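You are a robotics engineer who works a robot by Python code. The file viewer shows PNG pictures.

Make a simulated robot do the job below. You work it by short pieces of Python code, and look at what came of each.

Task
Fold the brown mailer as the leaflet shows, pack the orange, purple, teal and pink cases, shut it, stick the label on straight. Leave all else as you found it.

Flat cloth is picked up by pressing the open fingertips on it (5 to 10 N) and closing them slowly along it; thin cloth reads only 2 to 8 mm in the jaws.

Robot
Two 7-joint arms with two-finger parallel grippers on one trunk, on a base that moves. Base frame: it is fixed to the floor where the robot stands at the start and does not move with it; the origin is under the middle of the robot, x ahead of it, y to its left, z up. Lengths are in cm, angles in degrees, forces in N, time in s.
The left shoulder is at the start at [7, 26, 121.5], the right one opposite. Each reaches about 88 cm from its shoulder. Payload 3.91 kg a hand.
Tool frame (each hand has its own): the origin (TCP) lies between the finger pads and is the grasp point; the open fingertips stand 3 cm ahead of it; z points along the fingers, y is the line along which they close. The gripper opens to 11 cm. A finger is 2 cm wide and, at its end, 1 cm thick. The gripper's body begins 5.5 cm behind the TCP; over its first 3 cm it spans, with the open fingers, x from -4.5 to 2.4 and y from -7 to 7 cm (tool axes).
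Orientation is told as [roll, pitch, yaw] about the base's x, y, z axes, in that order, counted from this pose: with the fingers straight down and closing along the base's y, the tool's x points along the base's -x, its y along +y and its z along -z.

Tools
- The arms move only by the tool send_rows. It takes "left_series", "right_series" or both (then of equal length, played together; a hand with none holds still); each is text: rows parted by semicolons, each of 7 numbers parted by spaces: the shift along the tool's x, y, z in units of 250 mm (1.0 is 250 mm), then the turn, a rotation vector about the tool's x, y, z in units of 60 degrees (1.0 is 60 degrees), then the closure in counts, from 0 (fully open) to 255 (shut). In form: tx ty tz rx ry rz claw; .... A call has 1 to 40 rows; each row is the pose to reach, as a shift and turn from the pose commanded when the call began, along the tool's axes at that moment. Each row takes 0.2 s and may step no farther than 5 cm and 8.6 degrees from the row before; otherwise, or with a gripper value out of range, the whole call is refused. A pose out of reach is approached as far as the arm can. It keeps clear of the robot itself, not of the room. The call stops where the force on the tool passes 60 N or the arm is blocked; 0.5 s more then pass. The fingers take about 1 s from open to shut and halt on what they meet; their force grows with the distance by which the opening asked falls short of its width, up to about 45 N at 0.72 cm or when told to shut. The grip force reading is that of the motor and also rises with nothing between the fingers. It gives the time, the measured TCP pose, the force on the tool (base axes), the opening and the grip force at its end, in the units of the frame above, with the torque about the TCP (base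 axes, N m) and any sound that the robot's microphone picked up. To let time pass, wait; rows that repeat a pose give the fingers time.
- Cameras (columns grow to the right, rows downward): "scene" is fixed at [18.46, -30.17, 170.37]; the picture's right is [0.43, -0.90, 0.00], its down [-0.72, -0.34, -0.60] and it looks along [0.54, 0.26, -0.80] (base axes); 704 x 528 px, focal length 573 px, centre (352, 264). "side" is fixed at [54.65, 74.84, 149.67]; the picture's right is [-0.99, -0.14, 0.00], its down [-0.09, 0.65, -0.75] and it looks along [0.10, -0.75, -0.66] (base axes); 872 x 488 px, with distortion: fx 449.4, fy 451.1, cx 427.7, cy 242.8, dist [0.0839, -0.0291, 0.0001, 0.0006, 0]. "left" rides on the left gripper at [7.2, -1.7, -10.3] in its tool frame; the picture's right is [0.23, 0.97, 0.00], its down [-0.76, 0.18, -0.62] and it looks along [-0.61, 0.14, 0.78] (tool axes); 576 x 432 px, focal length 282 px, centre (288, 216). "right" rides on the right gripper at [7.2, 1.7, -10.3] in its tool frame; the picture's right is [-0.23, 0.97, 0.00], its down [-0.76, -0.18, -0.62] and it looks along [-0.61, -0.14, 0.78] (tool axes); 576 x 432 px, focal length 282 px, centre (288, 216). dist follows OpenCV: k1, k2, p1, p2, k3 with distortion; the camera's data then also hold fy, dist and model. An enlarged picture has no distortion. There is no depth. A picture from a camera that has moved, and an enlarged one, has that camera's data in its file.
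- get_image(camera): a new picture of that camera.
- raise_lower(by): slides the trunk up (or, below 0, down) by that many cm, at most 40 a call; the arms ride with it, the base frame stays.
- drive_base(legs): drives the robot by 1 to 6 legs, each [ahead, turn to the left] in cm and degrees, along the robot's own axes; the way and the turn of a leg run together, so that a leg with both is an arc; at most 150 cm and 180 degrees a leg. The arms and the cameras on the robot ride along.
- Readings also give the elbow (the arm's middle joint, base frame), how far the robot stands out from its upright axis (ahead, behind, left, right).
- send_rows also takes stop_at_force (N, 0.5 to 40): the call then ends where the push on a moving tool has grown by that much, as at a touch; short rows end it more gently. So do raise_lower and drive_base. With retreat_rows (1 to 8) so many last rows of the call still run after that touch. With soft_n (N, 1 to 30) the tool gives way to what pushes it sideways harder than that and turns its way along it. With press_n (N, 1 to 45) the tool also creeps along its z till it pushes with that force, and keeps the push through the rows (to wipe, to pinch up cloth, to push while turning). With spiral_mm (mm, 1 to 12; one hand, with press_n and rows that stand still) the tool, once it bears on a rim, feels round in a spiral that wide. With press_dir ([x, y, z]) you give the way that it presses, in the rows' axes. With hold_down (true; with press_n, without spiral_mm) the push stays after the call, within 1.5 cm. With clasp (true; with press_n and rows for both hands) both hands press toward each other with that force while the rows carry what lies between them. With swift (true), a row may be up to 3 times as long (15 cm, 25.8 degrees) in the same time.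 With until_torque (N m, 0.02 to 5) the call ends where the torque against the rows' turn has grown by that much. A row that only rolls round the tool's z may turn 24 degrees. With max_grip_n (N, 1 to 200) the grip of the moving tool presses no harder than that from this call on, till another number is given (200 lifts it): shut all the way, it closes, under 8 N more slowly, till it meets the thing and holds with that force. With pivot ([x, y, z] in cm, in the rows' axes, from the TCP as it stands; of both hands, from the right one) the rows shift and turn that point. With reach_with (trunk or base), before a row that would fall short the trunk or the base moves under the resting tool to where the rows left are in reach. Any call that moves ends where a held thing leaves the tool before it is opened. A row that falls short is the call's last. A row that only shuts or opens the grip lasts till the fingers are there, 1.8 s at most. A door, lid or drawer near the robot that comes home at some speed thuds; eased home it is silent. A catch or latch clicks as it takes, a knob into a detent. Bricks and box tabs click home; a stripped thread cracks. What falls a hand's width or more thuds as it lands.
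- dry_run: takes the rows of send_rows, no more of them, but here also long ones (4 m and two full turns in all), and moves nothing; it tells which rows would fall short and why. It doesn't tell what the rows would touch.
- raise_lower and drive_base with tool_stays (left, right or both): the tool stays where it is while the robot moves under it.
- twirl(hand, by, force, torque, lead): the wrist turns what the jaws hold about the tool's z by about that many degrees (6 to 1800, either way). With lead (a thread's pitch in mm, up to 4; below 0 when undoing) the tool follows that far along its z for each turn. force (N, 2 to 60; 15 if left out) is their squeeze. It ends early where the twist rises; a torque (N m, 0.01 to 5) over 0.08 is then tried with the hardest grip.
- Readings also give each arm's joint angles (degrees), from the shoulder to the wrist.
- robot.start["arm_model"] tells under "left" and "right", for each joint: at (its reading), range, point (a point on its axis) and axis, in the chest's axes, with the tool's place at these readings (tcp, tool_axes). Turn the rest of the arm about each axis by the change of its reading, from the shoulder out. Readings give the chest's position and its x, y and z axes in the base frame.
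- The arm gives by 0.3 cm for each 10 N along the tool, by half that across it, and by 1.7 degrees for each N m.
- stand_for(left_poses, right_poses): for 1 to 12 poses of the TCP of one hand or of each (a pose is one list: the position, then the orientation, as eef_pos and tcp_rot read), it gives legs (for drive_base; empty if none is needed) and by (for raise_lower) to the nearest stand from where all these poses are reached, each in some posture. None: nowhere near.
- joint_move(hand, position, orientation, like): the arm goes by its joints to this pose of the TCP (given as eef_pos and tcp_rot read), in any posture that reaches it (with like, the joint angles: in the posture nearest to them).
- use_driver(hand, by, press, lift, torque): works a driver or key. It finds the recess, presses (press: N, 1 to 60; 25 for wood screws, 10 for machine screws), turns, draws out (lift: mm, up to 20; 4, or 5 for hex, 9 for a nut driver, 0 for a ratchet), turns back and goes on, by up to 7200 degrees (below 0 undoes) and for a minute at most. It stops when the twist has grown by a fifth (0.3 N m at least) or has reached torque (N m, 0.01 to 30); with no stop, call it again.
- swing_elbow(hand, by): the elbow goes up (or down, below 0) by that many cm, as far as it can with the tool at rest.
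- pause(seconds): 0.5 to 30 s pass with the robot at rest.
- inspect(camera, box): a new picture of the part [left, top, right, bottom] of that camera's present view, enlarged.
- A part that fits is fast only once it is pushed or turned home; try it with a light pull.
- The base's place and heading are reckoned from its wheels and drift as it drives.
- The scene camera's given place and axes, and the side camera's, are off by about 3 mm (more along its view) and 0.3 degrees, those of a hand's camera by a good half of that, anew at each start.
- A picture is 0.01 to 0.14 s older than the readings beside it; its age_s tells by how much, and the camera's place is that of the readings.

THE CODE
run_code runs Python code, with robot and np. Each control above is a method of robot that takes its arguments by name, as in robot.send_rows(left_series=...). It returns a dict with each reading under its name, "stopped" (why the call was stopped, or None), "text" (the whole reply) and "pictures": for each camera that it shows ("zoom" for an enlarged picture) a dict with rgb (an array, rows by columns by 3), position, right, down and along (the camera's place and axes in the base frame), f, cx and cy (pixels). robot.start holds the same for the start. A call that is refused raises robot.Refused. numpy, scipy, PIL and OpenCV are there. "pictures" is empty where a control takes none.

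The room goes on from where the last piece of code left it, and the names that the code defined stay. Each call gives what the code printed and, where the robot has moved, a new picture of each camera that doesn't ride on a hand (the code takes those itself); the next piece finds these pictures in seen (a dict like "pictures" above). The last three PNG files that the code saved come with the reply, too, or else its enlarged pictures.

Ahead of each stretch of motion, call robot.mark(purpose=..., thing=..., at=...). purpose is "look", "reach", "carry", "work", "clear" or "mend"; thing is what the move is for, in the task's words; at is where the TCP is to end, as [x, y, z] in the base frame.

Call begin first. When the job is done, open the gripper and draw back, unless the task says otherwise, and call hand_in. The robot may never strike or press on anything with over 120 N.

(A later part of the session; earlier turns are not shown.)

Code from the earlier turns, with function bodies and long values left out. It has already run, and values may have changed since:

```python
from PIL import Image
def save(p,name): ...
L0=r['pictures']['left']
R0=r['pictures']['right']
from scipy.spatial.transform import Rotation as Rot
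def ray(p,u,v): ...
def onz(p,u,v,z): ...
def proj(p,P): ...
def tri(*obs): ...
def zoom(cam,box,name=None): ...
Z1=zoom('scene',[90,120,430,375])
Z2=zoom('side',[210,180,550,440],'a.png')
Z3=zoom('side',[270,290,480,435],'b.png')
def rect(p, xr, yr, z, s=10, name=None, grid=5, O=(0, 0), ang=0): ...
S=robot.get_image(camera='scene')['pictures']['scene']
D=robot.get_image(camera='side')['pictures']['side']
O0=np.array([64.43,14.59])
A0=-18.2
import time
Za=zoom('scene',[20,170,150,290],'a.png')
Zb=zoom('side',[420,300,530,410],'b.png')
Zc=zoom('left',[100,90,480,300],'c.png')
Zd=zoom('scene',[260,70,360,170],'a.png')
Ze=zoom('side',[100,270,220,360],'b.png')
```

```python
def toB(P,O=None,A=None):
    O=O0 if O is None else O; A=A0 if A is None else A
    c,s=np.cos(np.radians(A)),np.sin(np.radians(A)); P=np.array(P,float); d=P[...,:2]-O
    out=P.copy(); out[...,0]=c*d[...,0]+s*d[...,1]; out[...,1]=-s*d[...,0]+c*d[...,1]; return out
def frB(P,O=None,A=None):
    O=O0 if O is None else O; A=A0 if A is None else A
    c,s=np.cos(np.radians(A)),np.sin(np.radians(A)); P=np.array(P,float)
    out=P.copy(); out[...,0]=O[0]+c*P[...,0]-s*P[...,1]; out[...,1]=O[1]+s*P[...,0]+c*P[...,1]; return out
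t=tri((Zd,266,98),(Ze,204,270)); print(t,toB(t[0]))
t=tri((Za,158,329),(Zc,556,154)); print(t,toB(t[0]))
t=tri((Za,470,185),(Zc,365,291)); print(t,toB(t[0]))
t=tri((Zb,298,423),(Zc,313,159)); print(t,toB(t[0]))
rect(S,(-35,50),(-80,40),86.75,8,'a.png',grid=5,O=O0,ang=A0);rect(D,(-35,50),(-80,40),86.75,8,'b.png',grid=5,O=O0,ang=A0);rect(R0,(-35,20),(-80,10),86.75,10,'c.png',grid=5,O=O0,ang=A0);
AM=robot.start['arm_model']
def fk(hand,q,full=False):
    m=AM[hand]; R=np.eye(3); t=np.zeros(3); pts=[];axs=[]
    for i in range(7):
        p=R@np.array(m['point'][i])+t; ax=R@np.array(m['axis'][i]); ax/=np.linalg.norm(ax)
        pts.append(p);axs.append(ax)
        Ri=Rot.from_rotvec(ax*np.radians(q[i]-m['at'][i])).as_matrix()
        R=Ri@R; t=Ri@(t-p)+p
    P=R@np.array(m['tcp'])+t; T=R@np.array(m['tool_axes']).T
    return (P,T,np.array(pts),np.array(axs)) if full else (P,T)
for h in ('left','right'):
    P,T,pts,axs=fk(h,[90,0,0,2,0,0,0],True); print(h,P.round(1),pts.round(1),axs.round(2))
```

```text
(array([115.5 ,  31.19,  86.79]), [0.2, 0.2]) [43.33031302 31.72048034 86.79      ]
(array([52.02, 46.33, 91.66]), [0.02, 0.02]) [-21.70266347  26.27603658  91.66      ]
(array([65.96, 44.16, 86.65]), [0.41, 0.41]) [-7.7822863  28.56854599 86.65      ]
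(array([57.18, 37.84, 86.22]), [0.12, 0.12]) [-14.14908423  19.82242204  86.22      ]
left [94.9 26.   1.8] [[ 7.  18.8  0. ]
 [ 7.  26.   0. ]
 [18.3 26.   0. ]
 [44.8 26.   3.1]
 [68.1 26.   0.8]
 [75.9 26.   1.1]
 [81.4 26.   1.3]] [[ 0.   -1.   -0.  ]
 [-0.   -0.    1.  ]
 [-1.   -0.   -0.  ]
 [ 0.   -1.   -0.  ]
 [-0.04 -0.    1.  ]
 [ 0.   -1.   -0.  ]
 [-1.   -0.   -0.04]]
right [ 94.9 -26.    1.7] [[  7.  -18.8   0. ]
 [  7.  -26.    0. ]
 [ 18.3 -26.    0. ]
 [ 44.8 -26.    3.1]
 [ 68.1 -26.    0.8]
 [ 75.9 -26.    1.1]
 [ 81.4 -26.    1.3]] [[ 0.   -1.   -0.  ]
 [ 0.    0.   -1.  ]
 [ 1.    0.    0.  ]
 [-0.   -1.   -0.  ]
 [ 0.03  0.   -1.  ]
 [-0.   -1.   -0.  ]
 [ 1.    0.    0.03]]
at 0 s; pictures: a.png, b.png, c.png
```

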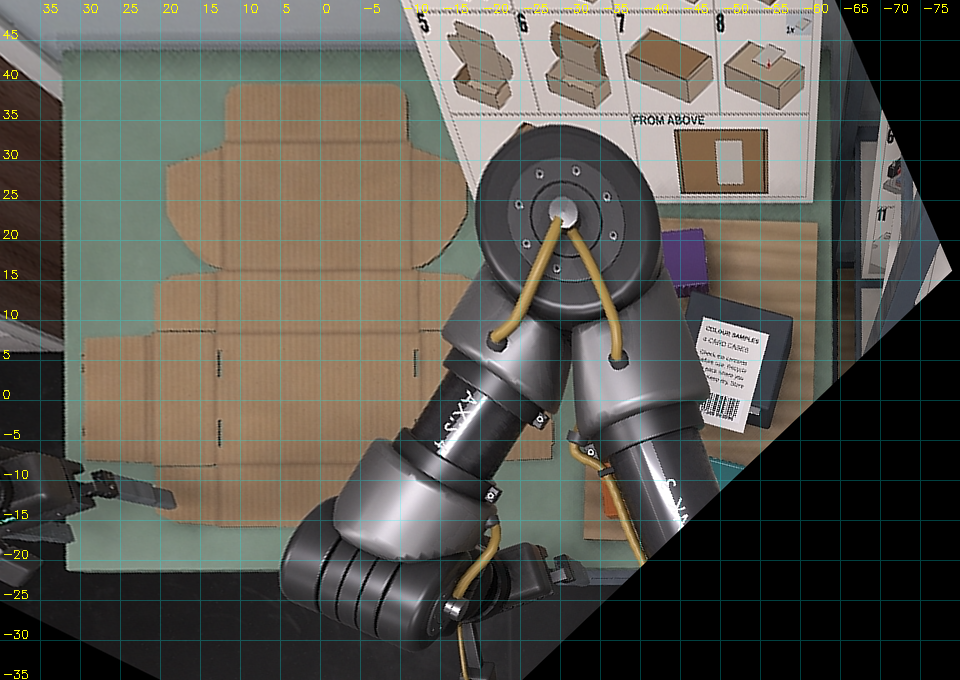

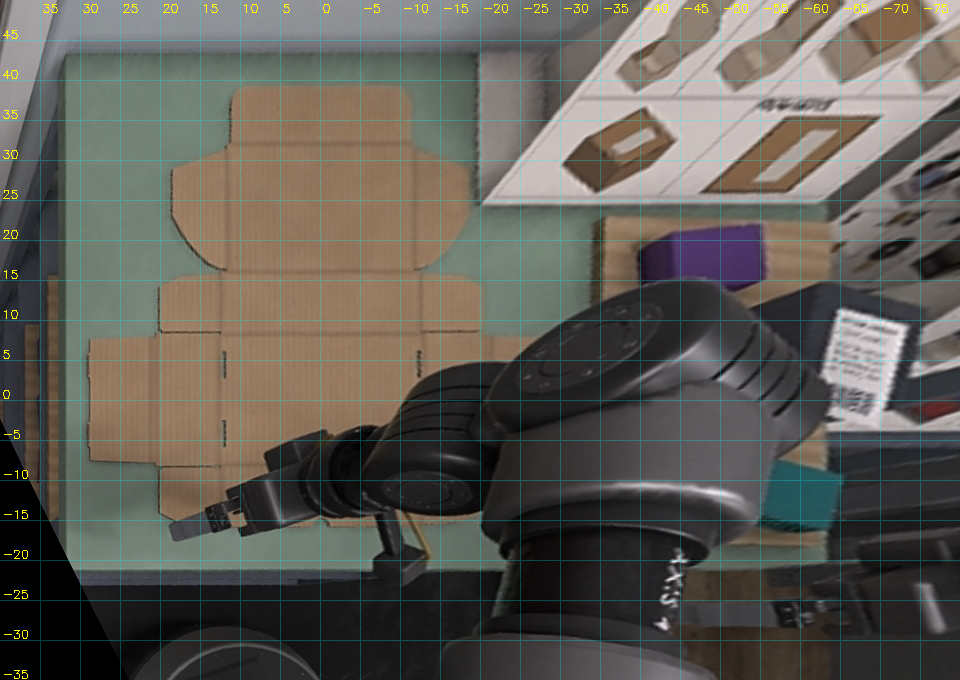

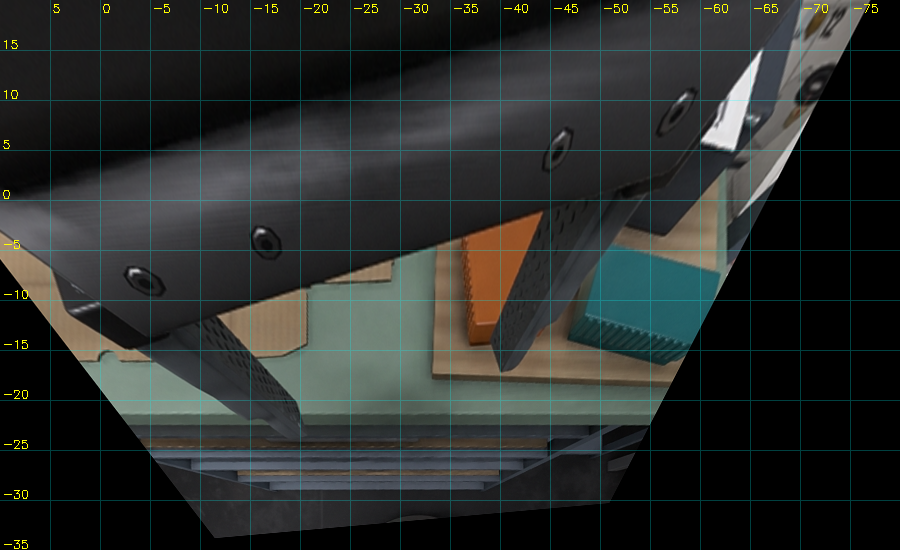

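```python
R0T=np.diag([-1.,1,-1])
def rpy2R(r): return Rot.from_euler('xyz',r,degrees=True).as_matrix()@R0T
def R2rpy(R): return Rot.from_matrix(R@R0T.T).as_euler('xyz',degrees=True)
def ik(hand,P,T,q0,it=80):
    rng=np.array(AM[hand]['range']); q=np.array(q0,float)
    for k in range(it):
        p,t,pts,axs=fk(hand,q,True)
        e=np.r_[(P-p)/20,Rot.from_matrix(T@t.T).as_rotvec()]
        if np.linalg.norm(e)<2e-3: return q,True
        J=np.vstack([np.cross(axs,p-pts).T/20,axs.T])
        free=np.ones(7,bool)
        for _ in range(3):
            Jf=J*free; dq=np.degrees(Jf.T@np.linalg.solve(Jf@Jf.T+2e-3*np.eye(6),e))
            bad=((q<=rng[:,0]+1e-6)&(dq<0))|((q>=rng[:,1]-1e-6)&(dq>0))
            if not bad.any(): break
            free&=~bad
        m=np.abs(dq).max(); 
        if m>20: dq*=20/m
        q=np.clip(q+dq,rng[:,0],rng[:,1])
    return q,False
def toolR(z,x):
    z=np.array(z,float);z/=np.linalg.norm(z);x=np.array(x,float);x-=z*(x@z);x/=np.linalg.norm(x)
    return np.stack([x,np.cross(z,x),z],1)
rs=np.random.RandomState(0)
def feas(hand,P,T,n=6):
    best=None; rng=np.array(AM[hand]['range'])
    for i in range(n):
        q0=np.array(AM[hand]['at']) if i==0 else np.clip(np.array(AM[hand]['at'])+rs.randn(7)*[25,25,40,20,30,30,120],rng[:,0],rng[:,1])
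        q,ok=ik(hand,P,T,q0,50)
        if ok:
            mg=np.minimum(q-rng[:,0],rng[:,1]-q).min()
            if best is None or mg>best[0]: best=(mg,q)
    return best
tests={'down ctr':((0,0,90),(0,0,-1),(-1,0,0)),'down front':((-16,5,90),(0,0,-1),(0,1,0)),'down wing':((0,24,90),(0,0,-1),(-1,0,0)),
'in45':((0,10,90),(0,-1,-1),(0,-1,1)),'in60 ear':((12,18,90),(0,-1,-.6),(-1,0,0)),'fwd45':((-5,5,92),(1,0,-1),(1,0,1)),'fwd45 cam dn':((0,5,95),(1,0,-1),(-1,0,-1)),'out20':((0,10,90),(0,.35,-1),(-1,0,0)),'back20':((5,8,92),(-.35,0,-1),(0,1,0)),'lidflap':((8,14,106),(0,-1,0),(0,0,1)),'lidtop':((8,5,114),(1,-.3,-.3),(0,0,1))}
t0=time.time()
for ch in (121.5,135):
    print('chest',ch)
    for k,(p,z,x) in tests.items():
        b=feas('left',np.array(p)-[-52,-4,ch],toolR(z,x),4)
        print(' ',k,None if b is None else (round(b[0]),b[1].round(0)))
print(time.time()-t0)
print(toB(onz(L0,560,160,0)),toB(onz(L0,560,160,60)))
```

```text
chest 121.5
  down ctr (2, array([ 89.,   5., -99.,  84., -81.,  -0., 170.]))
  down front (16, array([ 101.,    7., -116.,  128.,  -64.,   -6.,  117.]))
  down wing (9, array([  93.,   37., -106.,  100.,  -75.,    0.,  153.]))
  in45 (40, array([  84.,   42., -107.,  101.,  -32.,   16., -120.]))
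  in60 ear (35, array([ 75.,  34., -91.,  54., -49.,  50., 121.]))
  fwd45 (6, array([ 108.,  -17., -139.,  129.,  -75.,  -45.,   61.]))
  fwd45 cam dn (8, array([  54.,   22.,  -84.,  124.,   41., -107.,   44.]))
  out20 (0, array([  97.,    4., -116.,   88.,  -84.,    5.,  172.]))
  back20 (3, array([  96.,    0., -121.,   54.,  -81.,   38.,   50.]))
  lidflap None
  lidtop (18, array([100.,  27., -92., 124., -66., -64., -21.]))
chest 135
  down ctr (12, array([  77.,    2., -107.,   71.,  -69.,   -7.,  160.]))
  down front (22, array([  81.,    7., -123.,  113.,  -62.,  -20.,  103.]))
  down wing (25, array([  82.,   32., -116.,   88.,  -59.,   -6.,  146.]))
  in45 (39, array([  69.,   36., -108.,   84.,  -25.,   17., -132.]))
  in60 ear (25, array([  65.,   22., -118.,   29.,    0.,   67.,  147.]))
  fwd45 (3, array([  85.,  -12., -144.,  110.,  -75.,  -58.,   49.]))
  fwd45 cam dn (30, array([ 39.,  25., -77., 111.,   0., -85.,  78.]))
  out20 (4, array([  84.,   -2., -129.,   74.,  -70.,    1.,  168.]))
  back20 (13, array([  81.,   -8., -134.,   35.,  -70.,   42.,   46.]))
  lidflap None
  lidtop (0, array([ 12., -23.,  -2., 119.,  -5., -61., 161.]))
2.005863666534424
[-3.50609496e+01  1.39142007e+02  1.42108547e-14] [-28.09942943  68.68791181  60.        ]
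at 0 s; pictures: none, as the robot has not moved
```

```python
tg=frB([-53.5,-1,0]); hd=np.degrees(np.arctan2(tg[1],tg[0])); dist=np.hypot(*tg[:2]); print(tg,hd,dist)
c,s=np.cos(np.radians(A0)),np.sin(np.radians(A0))
robot.mark(purpose="reach",thing="brown mailer",at=[float(tg[0]+c*54.27-s*35.65),float(tg[1]+s*54.27+c*35.65),97.1])
r=robot.drive_base(legs=[[0,float(hd)],[float(dist),0],[0,float(A0-hd)]]); print(r['text']); last=r
```

```text
[13.29416032 30.34994609  0.        ] 66.34518113202434 33.13387883032345
t: 8.9
left_eef_pos: [76.17, 48.32, 97.06]
left_tcp_rot: [0.0, 0.0, -18.3]
left_ft_force: [0.0, 0.3, -0.7]
left_torque: [0.02, 0.0, 0.0]
left_gripper_width: 11.01
left_gripper_force: 0.2
left_joint angles: [100.2, 44.2, -102.9, 93.8, -83.7, 6.9, 139.1]
left_elbow: [63.35, 68.13, 125.57]
right_eef_pos: [40.96, 15.41, 101.01]
right_tcp_rot: [0.0, 0.0, -18.1]
right_ft_force: [-0.6, 0.0, 0.3]
right_torque: [0.04, -0.01, -0.01]
right_gripper_width: 11.02
right_gripper_force: 0.0
right_joint angles: [101.8, 5.0, -86.7, 140.2, -83.7, 10.8, -133.9]
right_elbow: [47.21, -7.57, 129.43]
trunk travel left (down, up): [-72.5, 21.5]
robot x, y, heading: [13.23, 31.5, -18.3]
stands out: [59.6, 28.4, 57.9, 33.5]
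chest position: [13.55, 31.37, 121.45]
chest axes: [[0.9502, -0.3117, -0.0001], [0.3117, 0.9502, -0.0003], [0.0002, 0.0003, 1.0]]
at 9 s; pictures: scene, side
```

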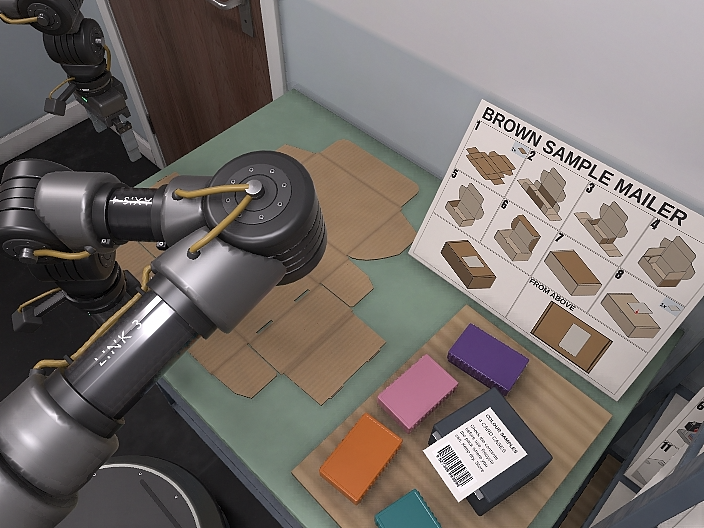

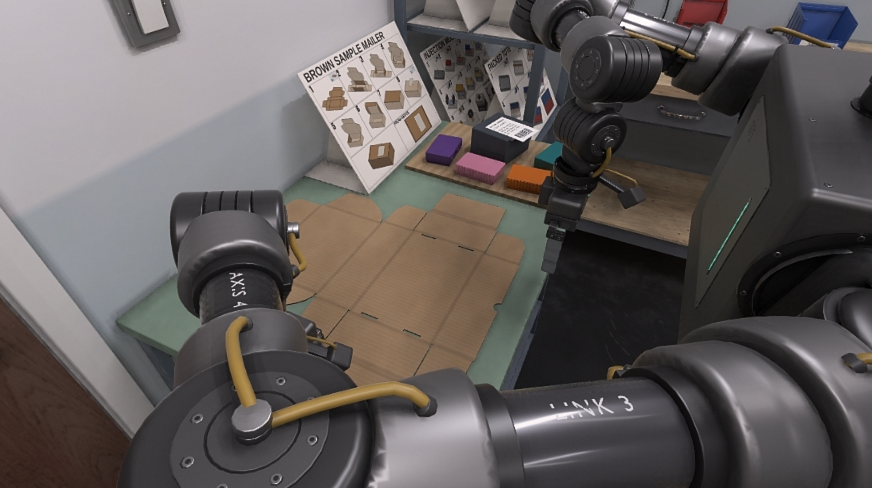

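```python
def cam(c): return robot.get_image(camera=c)['pictures'][c]
L1=cam('left');R1=cam('right');S1=cam('scene');D1=cam('side')
save(L1,'a.png');save(R1,'b.png')
a=rect(L1,(-25,20),(0,45),86.95,14,None,grid=2,O=O0,ang=A0);b=rect(R1,(-25,20),(-40,25),86.95,14,None,grid=2,O=O0,ang=A0)
Image.fromarray(np.hstack([a,b])).save('c.png')
print(toB(last['left_eef_pos']),toB(last['right_eef_pos']),toB(last['chest position']))
```

```text
[ 0.61761508 35.70936924 97.06      ] [-22.55195868  -6.55152346 101.01      ] [-5.35755579e+01  4.89303707e-02  1.21450000e+02]
at 9 s; pictures: a.png, b.png, c.png
```

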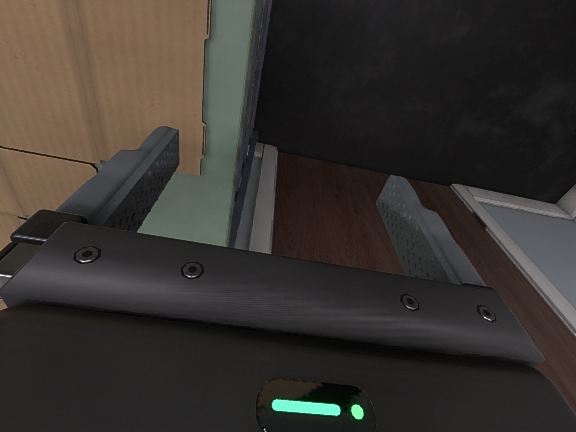

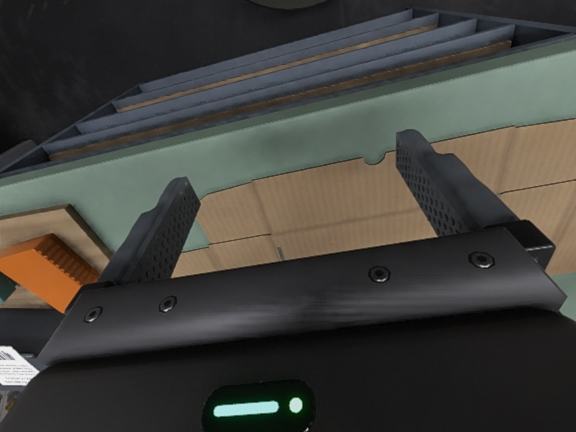

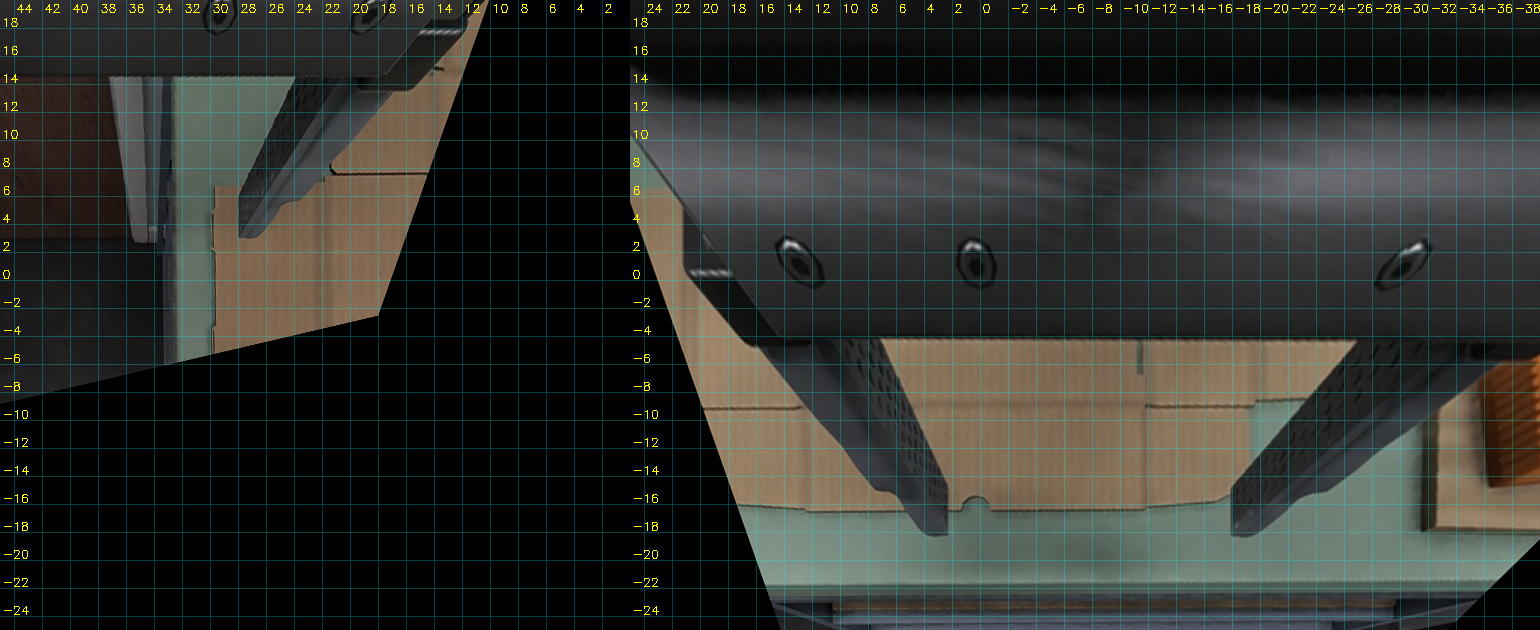

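```python
T1=zoom('scene',[290,300,594,528],'a.png')
T2=zoom('side',[410,100,590,200],'b.png')
T3=zoom('scene',[405,375,565,525],'c.png')
```

```text
at 9 s; pictures: a.png, b.png, c.png
```

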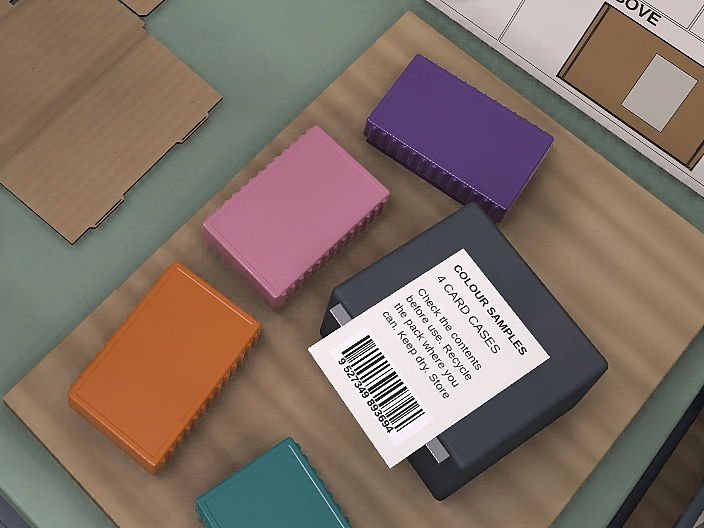

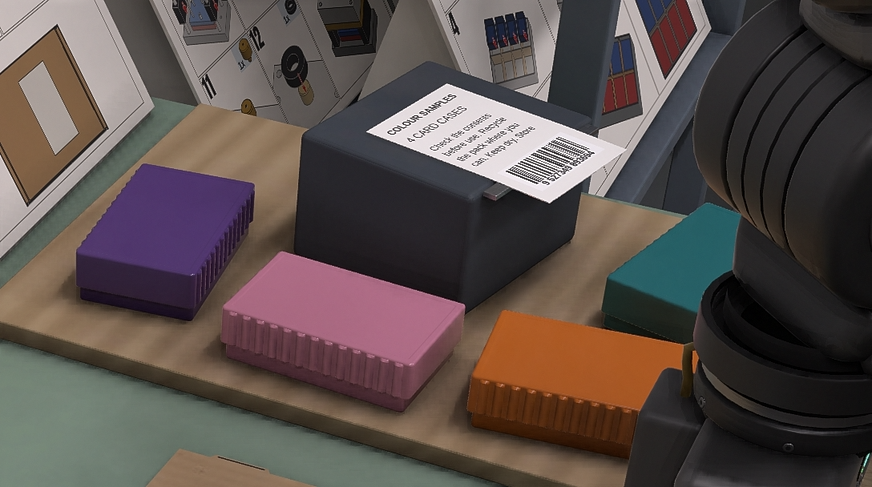

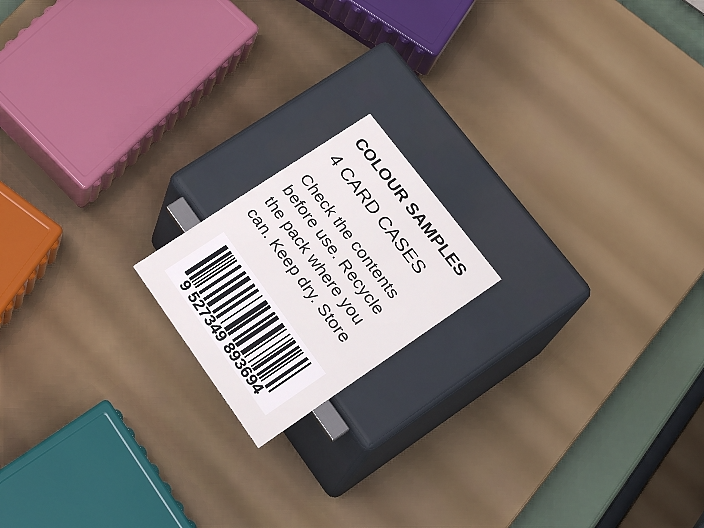

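```python
print('purple',[tri((T1,*a),(T2,*b)) for a,b in [((418,54),(77,253)),((553,140),(143,163)),((504,209),(255,182)),((364,121),(192,274))]])
print('pink',[tri((T1,*a),(T2,*b)) for a,b in [((317,126),(222,305)),((390,191),(282,251)),((276,294),(465,304)),((203,224),(410,366))]])
print('orange',[tri((T1,*a),(T2,*b)) for a,b in [((177,262),(471,375)),((261,324),(505,311))]])
print('label',[tri((T3,*a),(T2,*b)) for a,b in [((370,114),(367,131)),((501,279),(448,84)),((259,448),(628,150)),((134,266),(551,203))]])
Zl=zoom('left',[0,0,288,216],'a.png'); Zr=zoom('right',[180,100,576,297],'b.png')
a=rect(Zl,(-8,12),(12,34),86.95,30,None,grid=1,O=O0,ang=A0);b=rect(Zr,(-23,-3),(-22,22),86.95,30,None,grid=1,O=O0,ang=A0)
Image.fromarray(np.hstack([a,b])).save('c.png')
```

```text
purple [(array([ 69.57, -26.95,  90.66]), [0.15, 0.15]), (array([ 67.2 , -37.19,  90.66]), [0.04, 0.04]), (array([ 60.83, -35.6 ,  90.84]), [0.11, 0.11]), (array([ 63.16, -25.35,  90.73]), [0.02, 0.02])]
pink [(array([ 61.4 , -22.62,  90.7 ]), [0.05, 0.05]), (array([ 58.87, -28.56,  90.72]), [0.17, 0.17]), (array([ 49.26, -24.45,  90.76]), [0.2, 0.2]), (array([ 51.76, -18.51,  90.53]), [0.08, 0.08])]
orange [(array([ 48.76, -18.07,  90.55]), [0.06, 0.06]), (array([ 47.21, -24.32,  90.59]), [0.18, 0.18])]
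label [(array([ 54.97, -33.83,  95.22]), [0.13, 0.13]), (array([ 50.81, -40.17,  95.16]), [0.16, 0.16]), (array([ 41.3 , -33.99,  95.01]), [0.15, 0.15]), (array([ 45.44, -27.62,  95.05]), [0.17, 0.17])]
at 9 s; pictures: a.png, b.png, c.png
```

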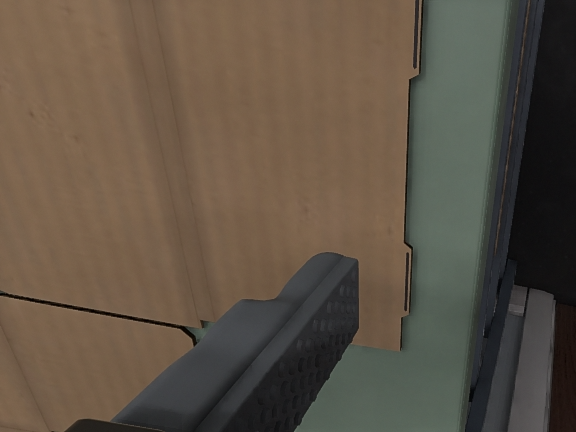

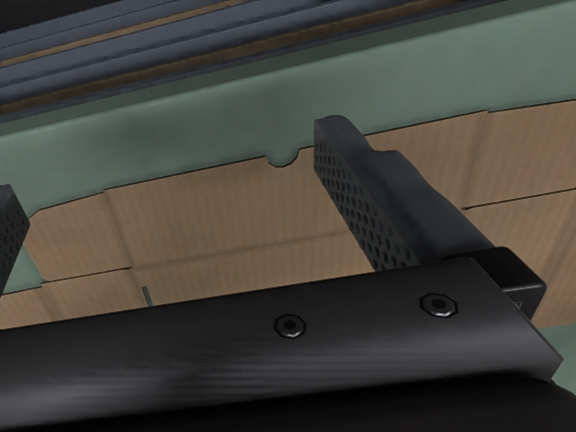

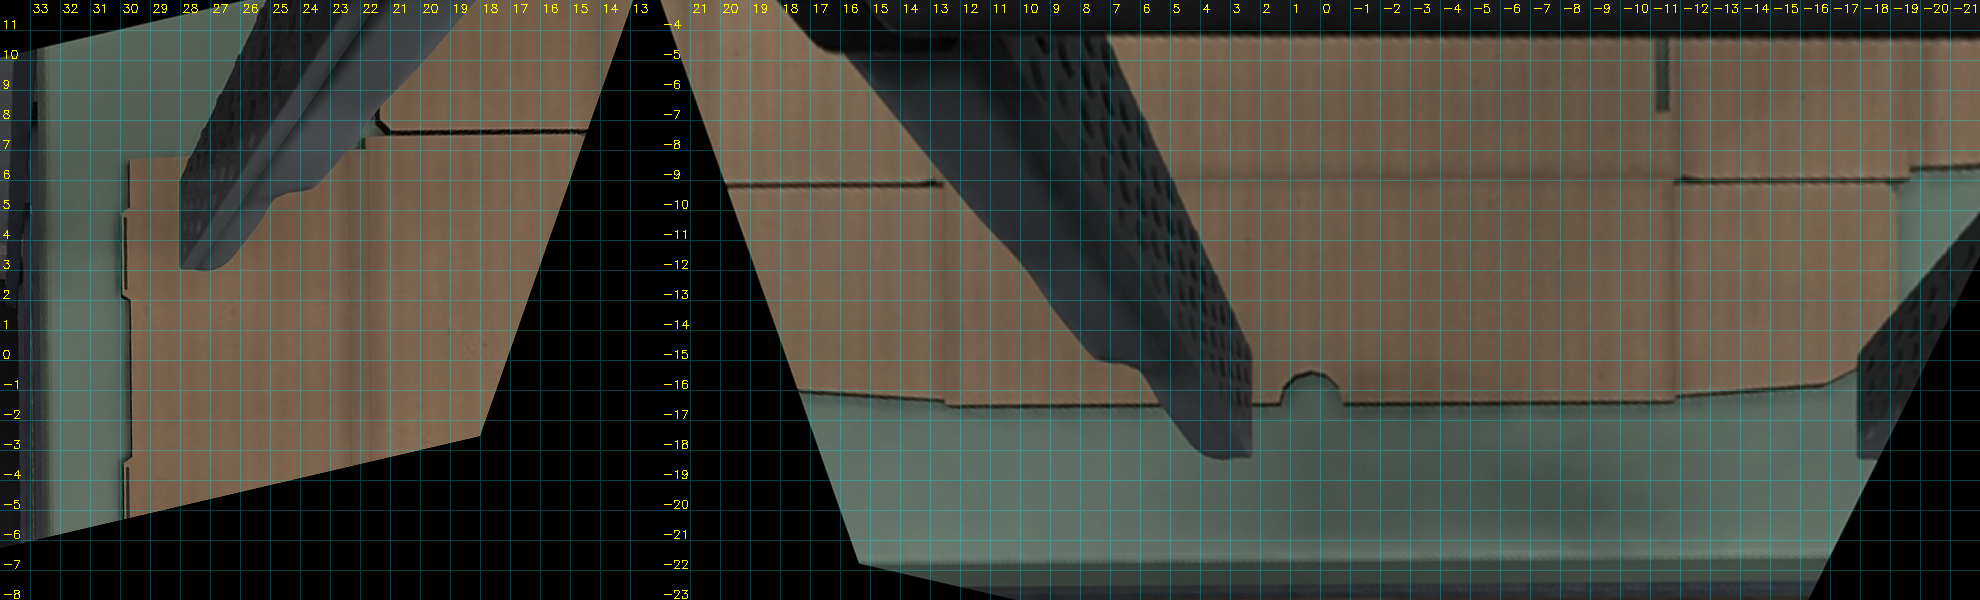

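```python
from scipy.optimize import least_squares
obs=[(Zr,(-15.9,-12.5),(105,189)),(Zr,(-15.9,12.5),(488,110)),(Zr,(-15.9,-1.0),(266,156)),(Zr,(-15.9,1.0),(299,149)),(Zr,(-8.35,-12.55),(131,268)),(Zr,(-8.35,12.55),(463,208)),(Zr,(-6.0,-12.2),(145,287)),
(Zl,(7.55,28.85),(400,350)),(Zl,(2.7,28.85),(404,242)),(Zl,(-2.7,28.85),(409,79)),(Zl,(8.25,20.7),(202,321))]
def res(x,ob): return np.concatenate([proj(p,frB([a,b,x[3]],x[:2],x[2]))[0]-uv for p,(a,b),uv in ob])
for ob in (obs,obs[:7],obs[7:]):
    f=least_squares(res,[*O0,A0,86.9],args=(ob,)); print(f.x.round(2),toB([*f.x[:2],0]).round(2),np.abs(f.fun).max().round(1))
f=least_squares(res,[*O0,A0,86.9],args=(obs,)); O1=f.x[:2].copy();A1=float(f.x[2])
# pad corners in the hand cameras, in the tool frame
def toolcam(p,r,h):
    P=np.array(r[h+'_eef_pos']);R=rpy2R(r[h+'_tcp_rot']);q=dict(p)
    q['position']=R.T@(p['position']-P)
    for k in('right','down','along'): q[k]=R.T@p[k]
    return q
tl=toolcam(Zl,last,'left');tr=toolcam(Zr,last,'right')
print(onz(tl,358,260,3),onz(tl,358,330,3),onz(tr,314,121,3),onz(tr,314,172,3))
```

```text
[ 64.46  15.25 -17.67  86.21] [-0.18  0.63  0.  ] 6.1
[ 64.52  15.25 -17.7   86.23] [-0.12  0.66  0.  ] 2.0
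[ 64.24  15.27 -18.24  85.99] [-0.39  0.59  0.  ] 2.7
[ 0.92834256 -5.57683654  3.        ] [-1.03763995 -5.58707667  3.        ] [0.96636643 5.59728705 3.        ] [-1.0094423   5.60717364  3.        ]
at 9 s; pictures: none, as the robot has not moved
```

```python
from scipy.spatial.transform import Slerp
O1=np.array([64.40,15.25]);A1=-18.0; ZT=86.05
def Rz(d): return Rot.from_euler('z',d,degrees=True).as_matrix()
def Rx(d): return Rot.from_euler('x',d,degrees=True).as_matrix()
def Ry(d): return Rot.from_euler('y',d,degrees=True).as_matrix()
def w2b(P): P=np.array(P,float); return frB(P+[0,0,ZT],O1,A1)
def b2w(P): return toB(P,O1,A1)-[0,0,ZT]
def wcam(p,hand=None):
    q=dict(p); q['position']=b2w(p['position'])
    for k in('right','down','along'): q[k]=Rz(-A1)@p[k]
    return q
def meas(h,r=None):
    r=last if r is None else r
    return b2w(r[h+'_eef_pos']),Rz(-A1)@rpy2R(r[h+'_tcp_rot'])
def frc(h,r=None):
    r=last if r is None else r
    return Rz(-A1)@np.array(r[h+'_ft_force'])
def down(camdir): return Rz(camdir-180)@R0T   # fingers down, camera side towards heading camdir (0=+a, 90=+b, 180=towards the robot)
def cl(w): return float(np.clip(255*(1-w/11.),0,255))
CMD={h:[*meas(h),0.] for h in('left','right')}
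def path(h,wps,v=2.6,w=7.0,n=None,smooth=1,start=None,ease=True):
    P0,Rr,c0=CMD[h] if start is None else start
    Ps=[np.array(P0,float)];Rs=[Rr];cs=[c0]
    for wp in wps:
        Ps.append(np.array(wp[0],float) if wp[0] is not None else Ps[-1]);Rs.append(wp[1] if len(wp)>1 and wp[1] is not None else Rs[-1]);cs.append(wp[2] if len(wp)>2 and wp[2] is not None else cs[-1])
    T=[0]
    for i in range(1,len(Ps)):
        an=np.degrees(Rot.from_matrix(Rs[i]@Rs[i-1].T).magnitude())
        vv=wps[i-1][3] if len(wps[i-1])>3 else v
        T.append(T[-1]+max(np.linalg.norm(Ps[i]-Ps[i-1])/vv,an/w,abs(cs[i]-cs[i-1])/60,1e-3))
    e=min(2.,T[-1]) if ease else 0.
    if n is None: n=max(1,int(np.ceil(T[-1]+e)))
    u=np.linspace(0,1,n*20+1); k=max(e/n,1e-6); sp=np.minimum(1,np.minimum(u,1-u)/k+1e-3) if ease else np.ones_like(u)
    s=np.r_[0,np.cumsum((sp[1:]+sp[:-1])/2)]; s=s/s[-1]*T[-1]; s=np.clip(s[::20],0,T[-1])
    P=np.stack([np.interp(s,T,np.array(Ps)[:,j]) for j in range(3)],1); R=Slerp(T,Rot.from_matrix(np.array(Rs)))(s).as_matrix(); c=np.interp(s,T,cs)
    for _ in range(smooth):
        if len(P)>2: P[1:-1]=.25*P[:-2]+.5*P[1:-1]+.25*P[2:]
    return [(P[i],R[i],c[i]) for i in range(1,n+1)]
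def rows(h,ps):
    P0,Rr,_=CMD[h]; out=[]; prev=np.zeros(3)
    for P,R,c in ps:
        t=Rr.T@(np.array(P)-P0)/25; rv=Rot.from_matrix(Rr.T@R).as_rotvec()/np.radians(60)
        out.append(' '.join('%.5f'%x for x in [*t,*rv])+' %.1f'%c)
    return '; '.join(out)
def pad(ps,n): return list(ps)+[ps[-1]]*(n-len(ps))
def series(left,right):
    n=max(len(left or []),len(right or [])); kw={}
    if left: kw['left_series']=rows('left',pad(left,n))
    if right: kw['right_series']=rows('right',pad(right,n))
    return kw
def dry(left=None,right=None): print(robot.dry_run(**series(left,right))['text'])
def show(r=None):
    r=last if r is None else r
    for h in('left','right'):
        P,R=meas(h,r); print(h,'P',P.round(2),'err',(P-CMD[h][0]).round(2),'rerr',np.degrees(Rot.from_matrix(R@CMD[h][1].T).as_rotvec()).round(1),'F',frc(h,r).round(1),'T',(Rz(-A1)@np.array(r[h+'_torque'])).round(2),'w',r[h+'_gripper_width'],'gf',r[h+'_gripper_force'],'q',np.round(r[h+'_joint angles']).astype(int).tolist())
    known=('t:','left_','right_','trunk travel','robot x','stands out','chest ')
    extra=[l for l in r['text'].split('\n') if not l.startswith(known) or 'mean' in l]
    print('t',r['t'],'chest z',r['chest position'][2],'stopped:',r['stopped'],extra)
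LOG=[]
def go(left=None,right=None,quiet=False,**kw):
    global last
    r=robot.send_rows(**series(left,right),**kw); last=r; LOG.append(r['text'])
    for h,ps in(('left',left),('right',right)):
        if ps:
            P,R=meas(h)
            if r['stopped'] or 'press_n' in kw or 'soft_n' in kw or np.linalg.norm(P-ps[-1][0])>0.8: CMD[h]=[P,R,ps[-1][2]]
            else: CMD[h]=[np.array(ps[-1][0],float),ps[-1][1],ps[-1][2]]
    if not quiet: show()
    return r
def mark(purpose,thing,P): robot.mark(purpose=purpose,thing=thing,at=[float(x) for x in w2b(P)])
def tcp(pt,R,off): return np.array(pt,float)-R@np.array(off,float)   # TCP for a tool point 'off' to be at pt
print(CMD)
RH=down(195)
pr=path('right',[((-15,-7,14),down(80),cl(10)),((-7,-7,11),down(-20),cl(9)),((-2,-6,8),down(-110),cl(8)),((0,-6,5.2),RH,cl(8))],n=40)
RL=Ry(-3)@down(90); print(RL.round(2))
PL=tcp((-16.7,10,2.0),RL,(0,-5.5,3)); print(PL)
pl=path('left',[((-6,22,10),down(125)),(PL,RL)],n=40)
dry(pl,pr)
```

```text
{'left': [array([ 0.97474319, 35.08856902, 11.01      ]), array([[-0.99998629,  0.00523596,  0.        ],
       [ 0.00523596,  0.99998629,  0.        ],
       [ 0.        ,  0.        , -1.        ]]), 0.0], 'right': [array([-22.34220746,  -7.09118931,  14.96      ]), array([[-0.99999848,  0.00174533,  0.        ],
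       [ 0.00174533,  0.99999848,  0.        ],
       [ 0.        ,  0.        , -1.        ]]), 0.0]}
[[-0.    1.    0.05]
 [ 1.    0.    0.  ]
 [-0.    0.05 -1.  ]]
[-11.36454543  10.           5.28373636]
right hand would fall short: row 21, 22, 23, 24, 25, 26, 27, 28, 29, 30, 31, 32, 33, 34, 35, 36, 37, 38, 39, 40 (row 21: joint 3, 7 at its end (1 is at the shoulder); short by 0.5 cm and 163.0 degrees; another posture of the arm reaches the last pose; with reach_with the robot looks for a place from which the rows are in reach)
at 9 s; pictures: scene, side
```

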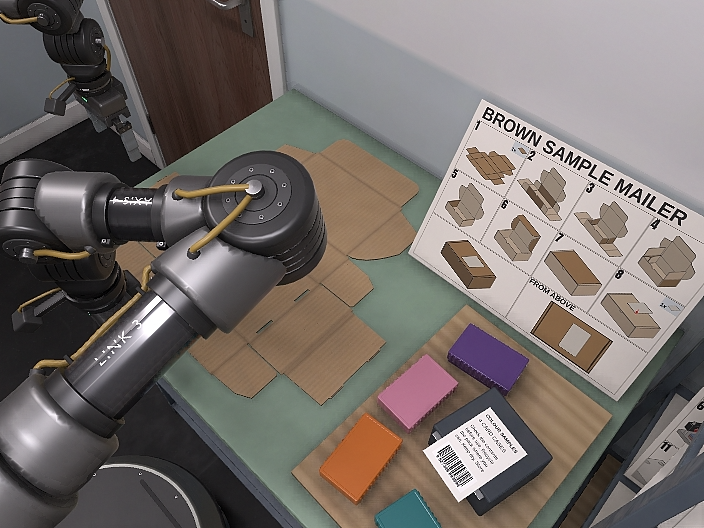

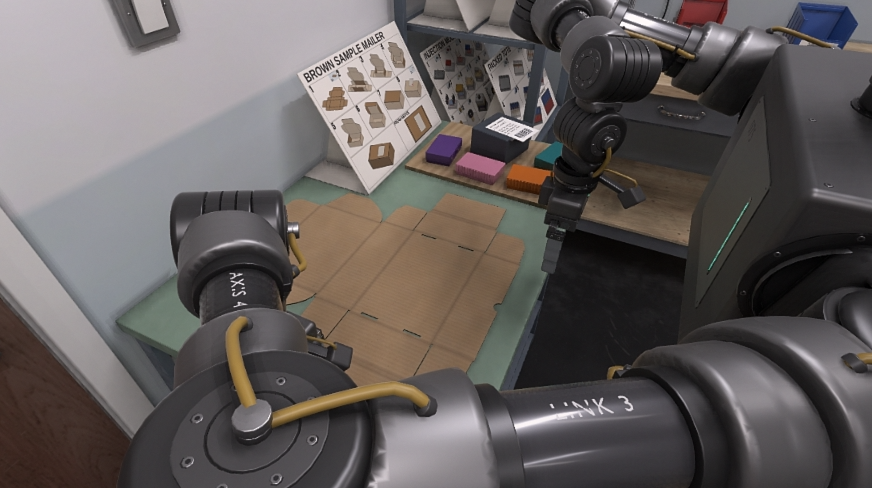

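```python
def w2c(P,R):
    Cp=np.array(last['chest position']);Ca=np.array(last['chest axes']).T
    return Ca.T@(w2b(P)-Cp),Ca.T@Rz(A1)@R
print(np.array(last['chest axes']))
def w2c(P,R):
    Cp=np.array(last['chest position']);Ca=np.array(last['chest axes'])
    return Ca.T@(w2b(P)-Cp),Ca.T@Rz(A1)@R
print(w2c(*meas('right')),fk('right',last['right_joint angles']))
def trace(h,ps,every=5):
    q=np.array(last[h+'_joint angles'])
    for i,(P,R,c) in enumerate(ps):
        q,ok=ik(h,*w2c(P,R),q)
        if i%every==0 or i==len(ps)-1 or not ok: print(i+1,ok,q.round(0))
trace('right',pr,4)
for hd in (90,30,0,-30):
    wp=[((-12,-7,12),down((180+hd)/2),cl(10)),((0,-6,5.2),down(hd),cl(8))]
    print(hd);dry(None,path('right',wp))
for hd in (200,230,270):
    wp=[((-12,-7,12),down((180+hd)/2),cl(10)),((0,-6,5.2),down(hd),cl(8))]
    print(hd);dry(None,path('right',wp))
```

```text
[[ 9.502e-01 -3.117e-01 -1.000e-04]
 [ 3.117e-01  9.502e-01 -3.000e-04]
 [ 2.000e-04  3.000e-04  1.000e+00]]
(array([ 21.066162, -23.715021, -20.437953]), array([[-8.06342205e-01,  5.91480497e-01, -2.00000000e-04],
       [ 5.91480497e-01,  8.06342205e-01, -3.00000000e-04],
       [ 1.84864427e-06, -3.16222362e-04, -1.00000000e+00]])) (array([ 30.95231119,  -6.68988695, -20.61913041]), array([[-9.99999410e-01, -4.52899112e-04,  9.92827484e-04],
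       [-4.53670364e-04,  9.99999663e-01, -7.46527640e-04],
       [-9.92488936e-04, -7.46977578e-04, -9.99999278e-01]]))
1 False [ 134.   16. -147.  144.  -31.   19. -126.]
2 False [ 134.   17. -147.  144.  -32.   18. -120.]
3 False [ 134.   19. -147.  144.  -34.   18. -113.]
4 False [ 134.   21. -147.  144.  -35.   17. -105.]
5 False [ 134.   23. -147.  144.  -36.   17.  -97.]
6 False [ 134.   25. -147.  144.  -38.   16.  -89.]
7 False [ 134.   27. -147.  144.  -39.   16.  -81.]
8 False [ 134.   28. -147.  144.  -40.   15.  -74.]
9 False [ 134.   30. -147.  144.  -41.   15.  -66.]
10 False [ 134.   31. -147.  144.  -42.   14.  -57.]
11 False [ 134.   32. -147.  144.  -43.   13.  -49.]
12 False [ 134.   33. -147.  144.  -44.   13.  -41.]
13 False [ 134.   35. -147.  144.  -45.   11.  -33.]
14 False [ 133.   36. -147.  144.  -46.   10.  -25.]
15 False [ 133.   37. -147.  144.  -47.    9.  -17.]
16 False [ 133.   38. -147.  144.  -47.    8.   -8.]
17 False [ 132.   39. -147.  144.  -48.    6.    0.]
18 False [ 132.   40. -147.  144.  -49.    5.    8.]
19 False [ 132.   41. -147.  144.  -50.    4.   17.]
20 False [ 131.   42. -147.  144.  -50.    3.   25.]
21 False [ 131.   42. -147.  144.  -51.    1.   34.]
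22 False [ 131.   43. -147.  144.  -52.   -0.   42.]
23 False [ 131.   44. -147.  144.  -52.   -1.   51.]
24 False [ 130.   44. -147.  144.  -52.   -3.   60.]
25 True [ 130.   44. -147.  143.  -53.   -3.   68.]
29 True [ 127.   45. -147.  138.  -53.   -2.  100.]
33 True [ 125.   46. -147.  134.  -52.   -2.  132.]
37 True [ 121.   46. -147.  130.  -52.   -3.  165.]
39 False [ 87.  60. -94. 126. -84.  -4. 172.]
40 False [ 85.  61. -92. 125. -84.  -4. 172.]
90
every row is in reach
30
every row is in reach
0
every row is in reach
-30
right hand would fall short: row 27, 28, 29, 30, 31, 32 (row 27: joint 3, 7 at its end (1 is at the shoulder); short by 0.6 cm and 170.0 degrees; another posture of the arm reaches the last pose; with reach_with the robot looks for a place from which the rows are in reach)
200
right hand would fall short: row 8, 9, 10, 11, 12 (row 8: joint 3, 7 at its end (1 is at the shoulder); short by 1.3 cm and 1.0 degrees; another posture of the arm reaches the last pose; with reach_with the robot looks for a place from which the rows are in reach)
230
right hand would fall short: row 5, 6, 7, 8, 9, 10, 11, 12 (row 5: joint 7 at its end (1 is at the shoulder); short by 1.8 cm and 4.0 degrees; another posture of the arm reaches the last pose; with reach_with the robot looks for a place from which the rows are in reach)
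270
right hand would fall short: row 5, 6, 7, 8, 9, 10, 11, 12, 13, 14, 15 (row 5: joint 7 at its end (1 is at the shoulder); short by 0.9 cm and 4.0 degrees; another posture of the arm reaches the last pose; with reach_with the robot looks for a place from which the rows are in reach)
at 9 s; pictures: scene, side
```

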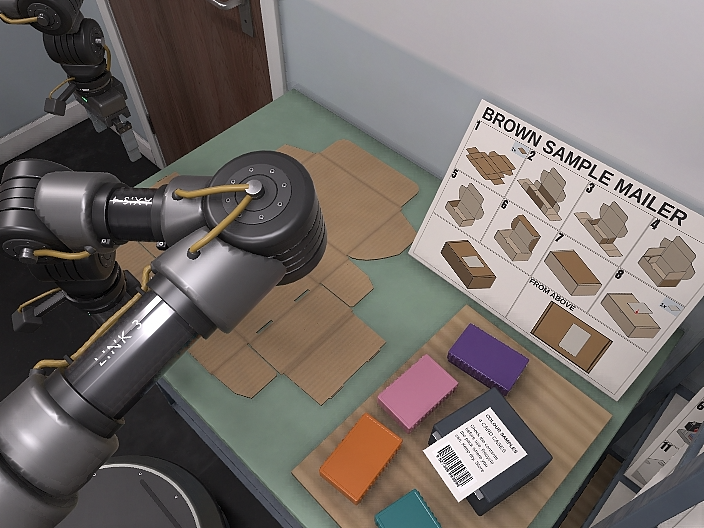

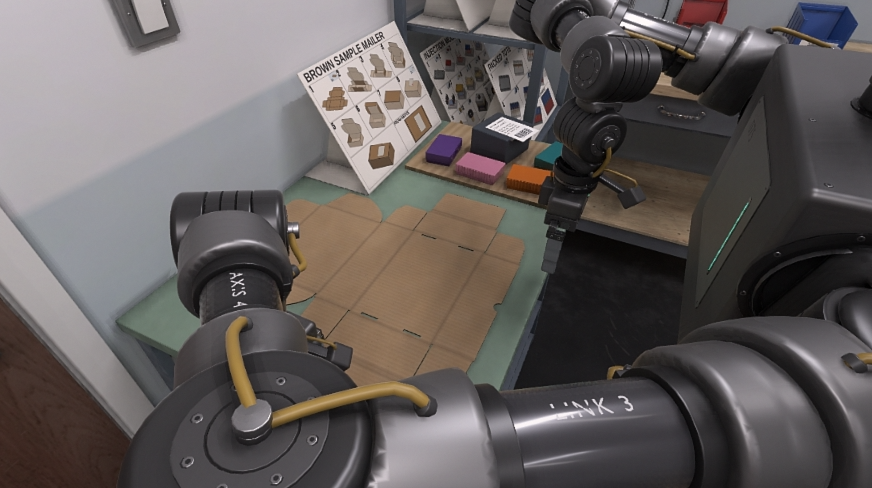

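```python
def w2c(P,R):
    Cp=np.array(last['chest position']);Ca=np.array(last['chest axes'])
    return Ca@(w2b(P)-Cp),Ca@Rz(A1)@R
def rows(h,ps):
    P0,Rr,_=CMD[h]; out=[]; prev=np.zeros(3)
    for P,R,c in ps:
        t=Rr.T@(np.array(P)-P0)/25; rv=Rot.from_matrix(Rr.T@R).as_rotvec(); a=np.linalg.norm(rv)
        if a>1e-6:
            alt=rv*(a-2*np.pi)/a
            if np.linalg.norm(alt-prev)<np.linalg.norm(rv-prev): rv=alt
        prev=rv
        out.append(' '.join('%.5f'%x for x in [*t,*(rv/np.radians(60))])+' %.1f'%c)
    return '; '.join(out)
print(w2c(*meas('right'))[0],fk('right',last['right_joint angles'])[0])
trace('right',pr,8);trace('left',pl,8)
dry(pl,pr)
```

```text
[ 31.021758  -6.615363 -20.439306] [ 30.95231119  -6.68988695 -20.61913041]
1 True [ 102.    5.  -87.  139.  -84.   11. -133.]
9 True [101.   9. -90. 129. -84.   9. -77.]
17 True [ 99.  10. -94. 117. -84.   7. -19.]
25 True [ 96.  10. -96. 103. -84.   5.  41.]
33 True [ 93.   8. -96.  90. -84.   3. 103.]
40 True [ 89.   6. -96.  83. -84.  -0. 151.]
1 True [ 100.   44. -103.   94.  -84.    7.  139.]
9 True [ 100.   42. -103.  103.  -83.    6.  131.]
17 True [ 100.   38. -102.  110.  -82.    5.  123.]
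25 True [  99.   32. -102.  116.  -80.    3.  115.]
33 True [  96.   23. -102.  120.  -79.   -2.  110.]
40 True [  94.   15. -103.  120.  -78.   -6.  105.]
every row is in reach
at 9 s; pictures: scene, side
```

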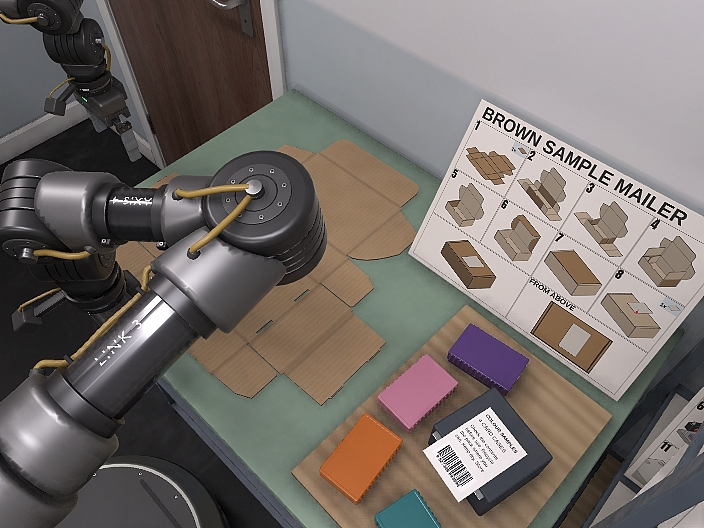

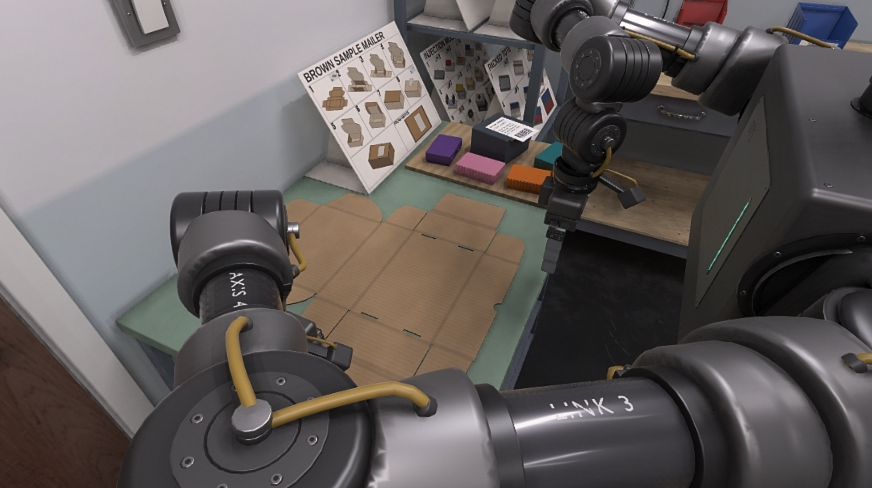

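```python
mark("reach","brown mailer: floor and front wall",(0,-6,3.2))
go(pl,pr)
L2=cam('left');R2=cam('right');save(L2,'a.png');save(R2,'b.png')
def wrect(p,xr,yr,z,s,name=None,grid=1): return rect(wcam(p),xr,yr,z,s,name,grid)
a=wrect(L2,(-23,0),(-14,16),0.2,25);b=wrect(R2,(-8,15),(-18,12),0.2,25)
Image.fromarray(np.hstack([a,b])).save('c.png')
```

```text
Traceback (most recent call last):
  File "code21", line 3, in <module>
    go(pl,pr)
    ~~^^^^^^^
  File "code18", line 63, in go
    r=robot.send_rows(**series(left,right),**kw); last=r; LOG.append(r['text'])
Refused: row 3 steps farther than a row can; nothing moved
at 9 s; pictures: scene, side
```

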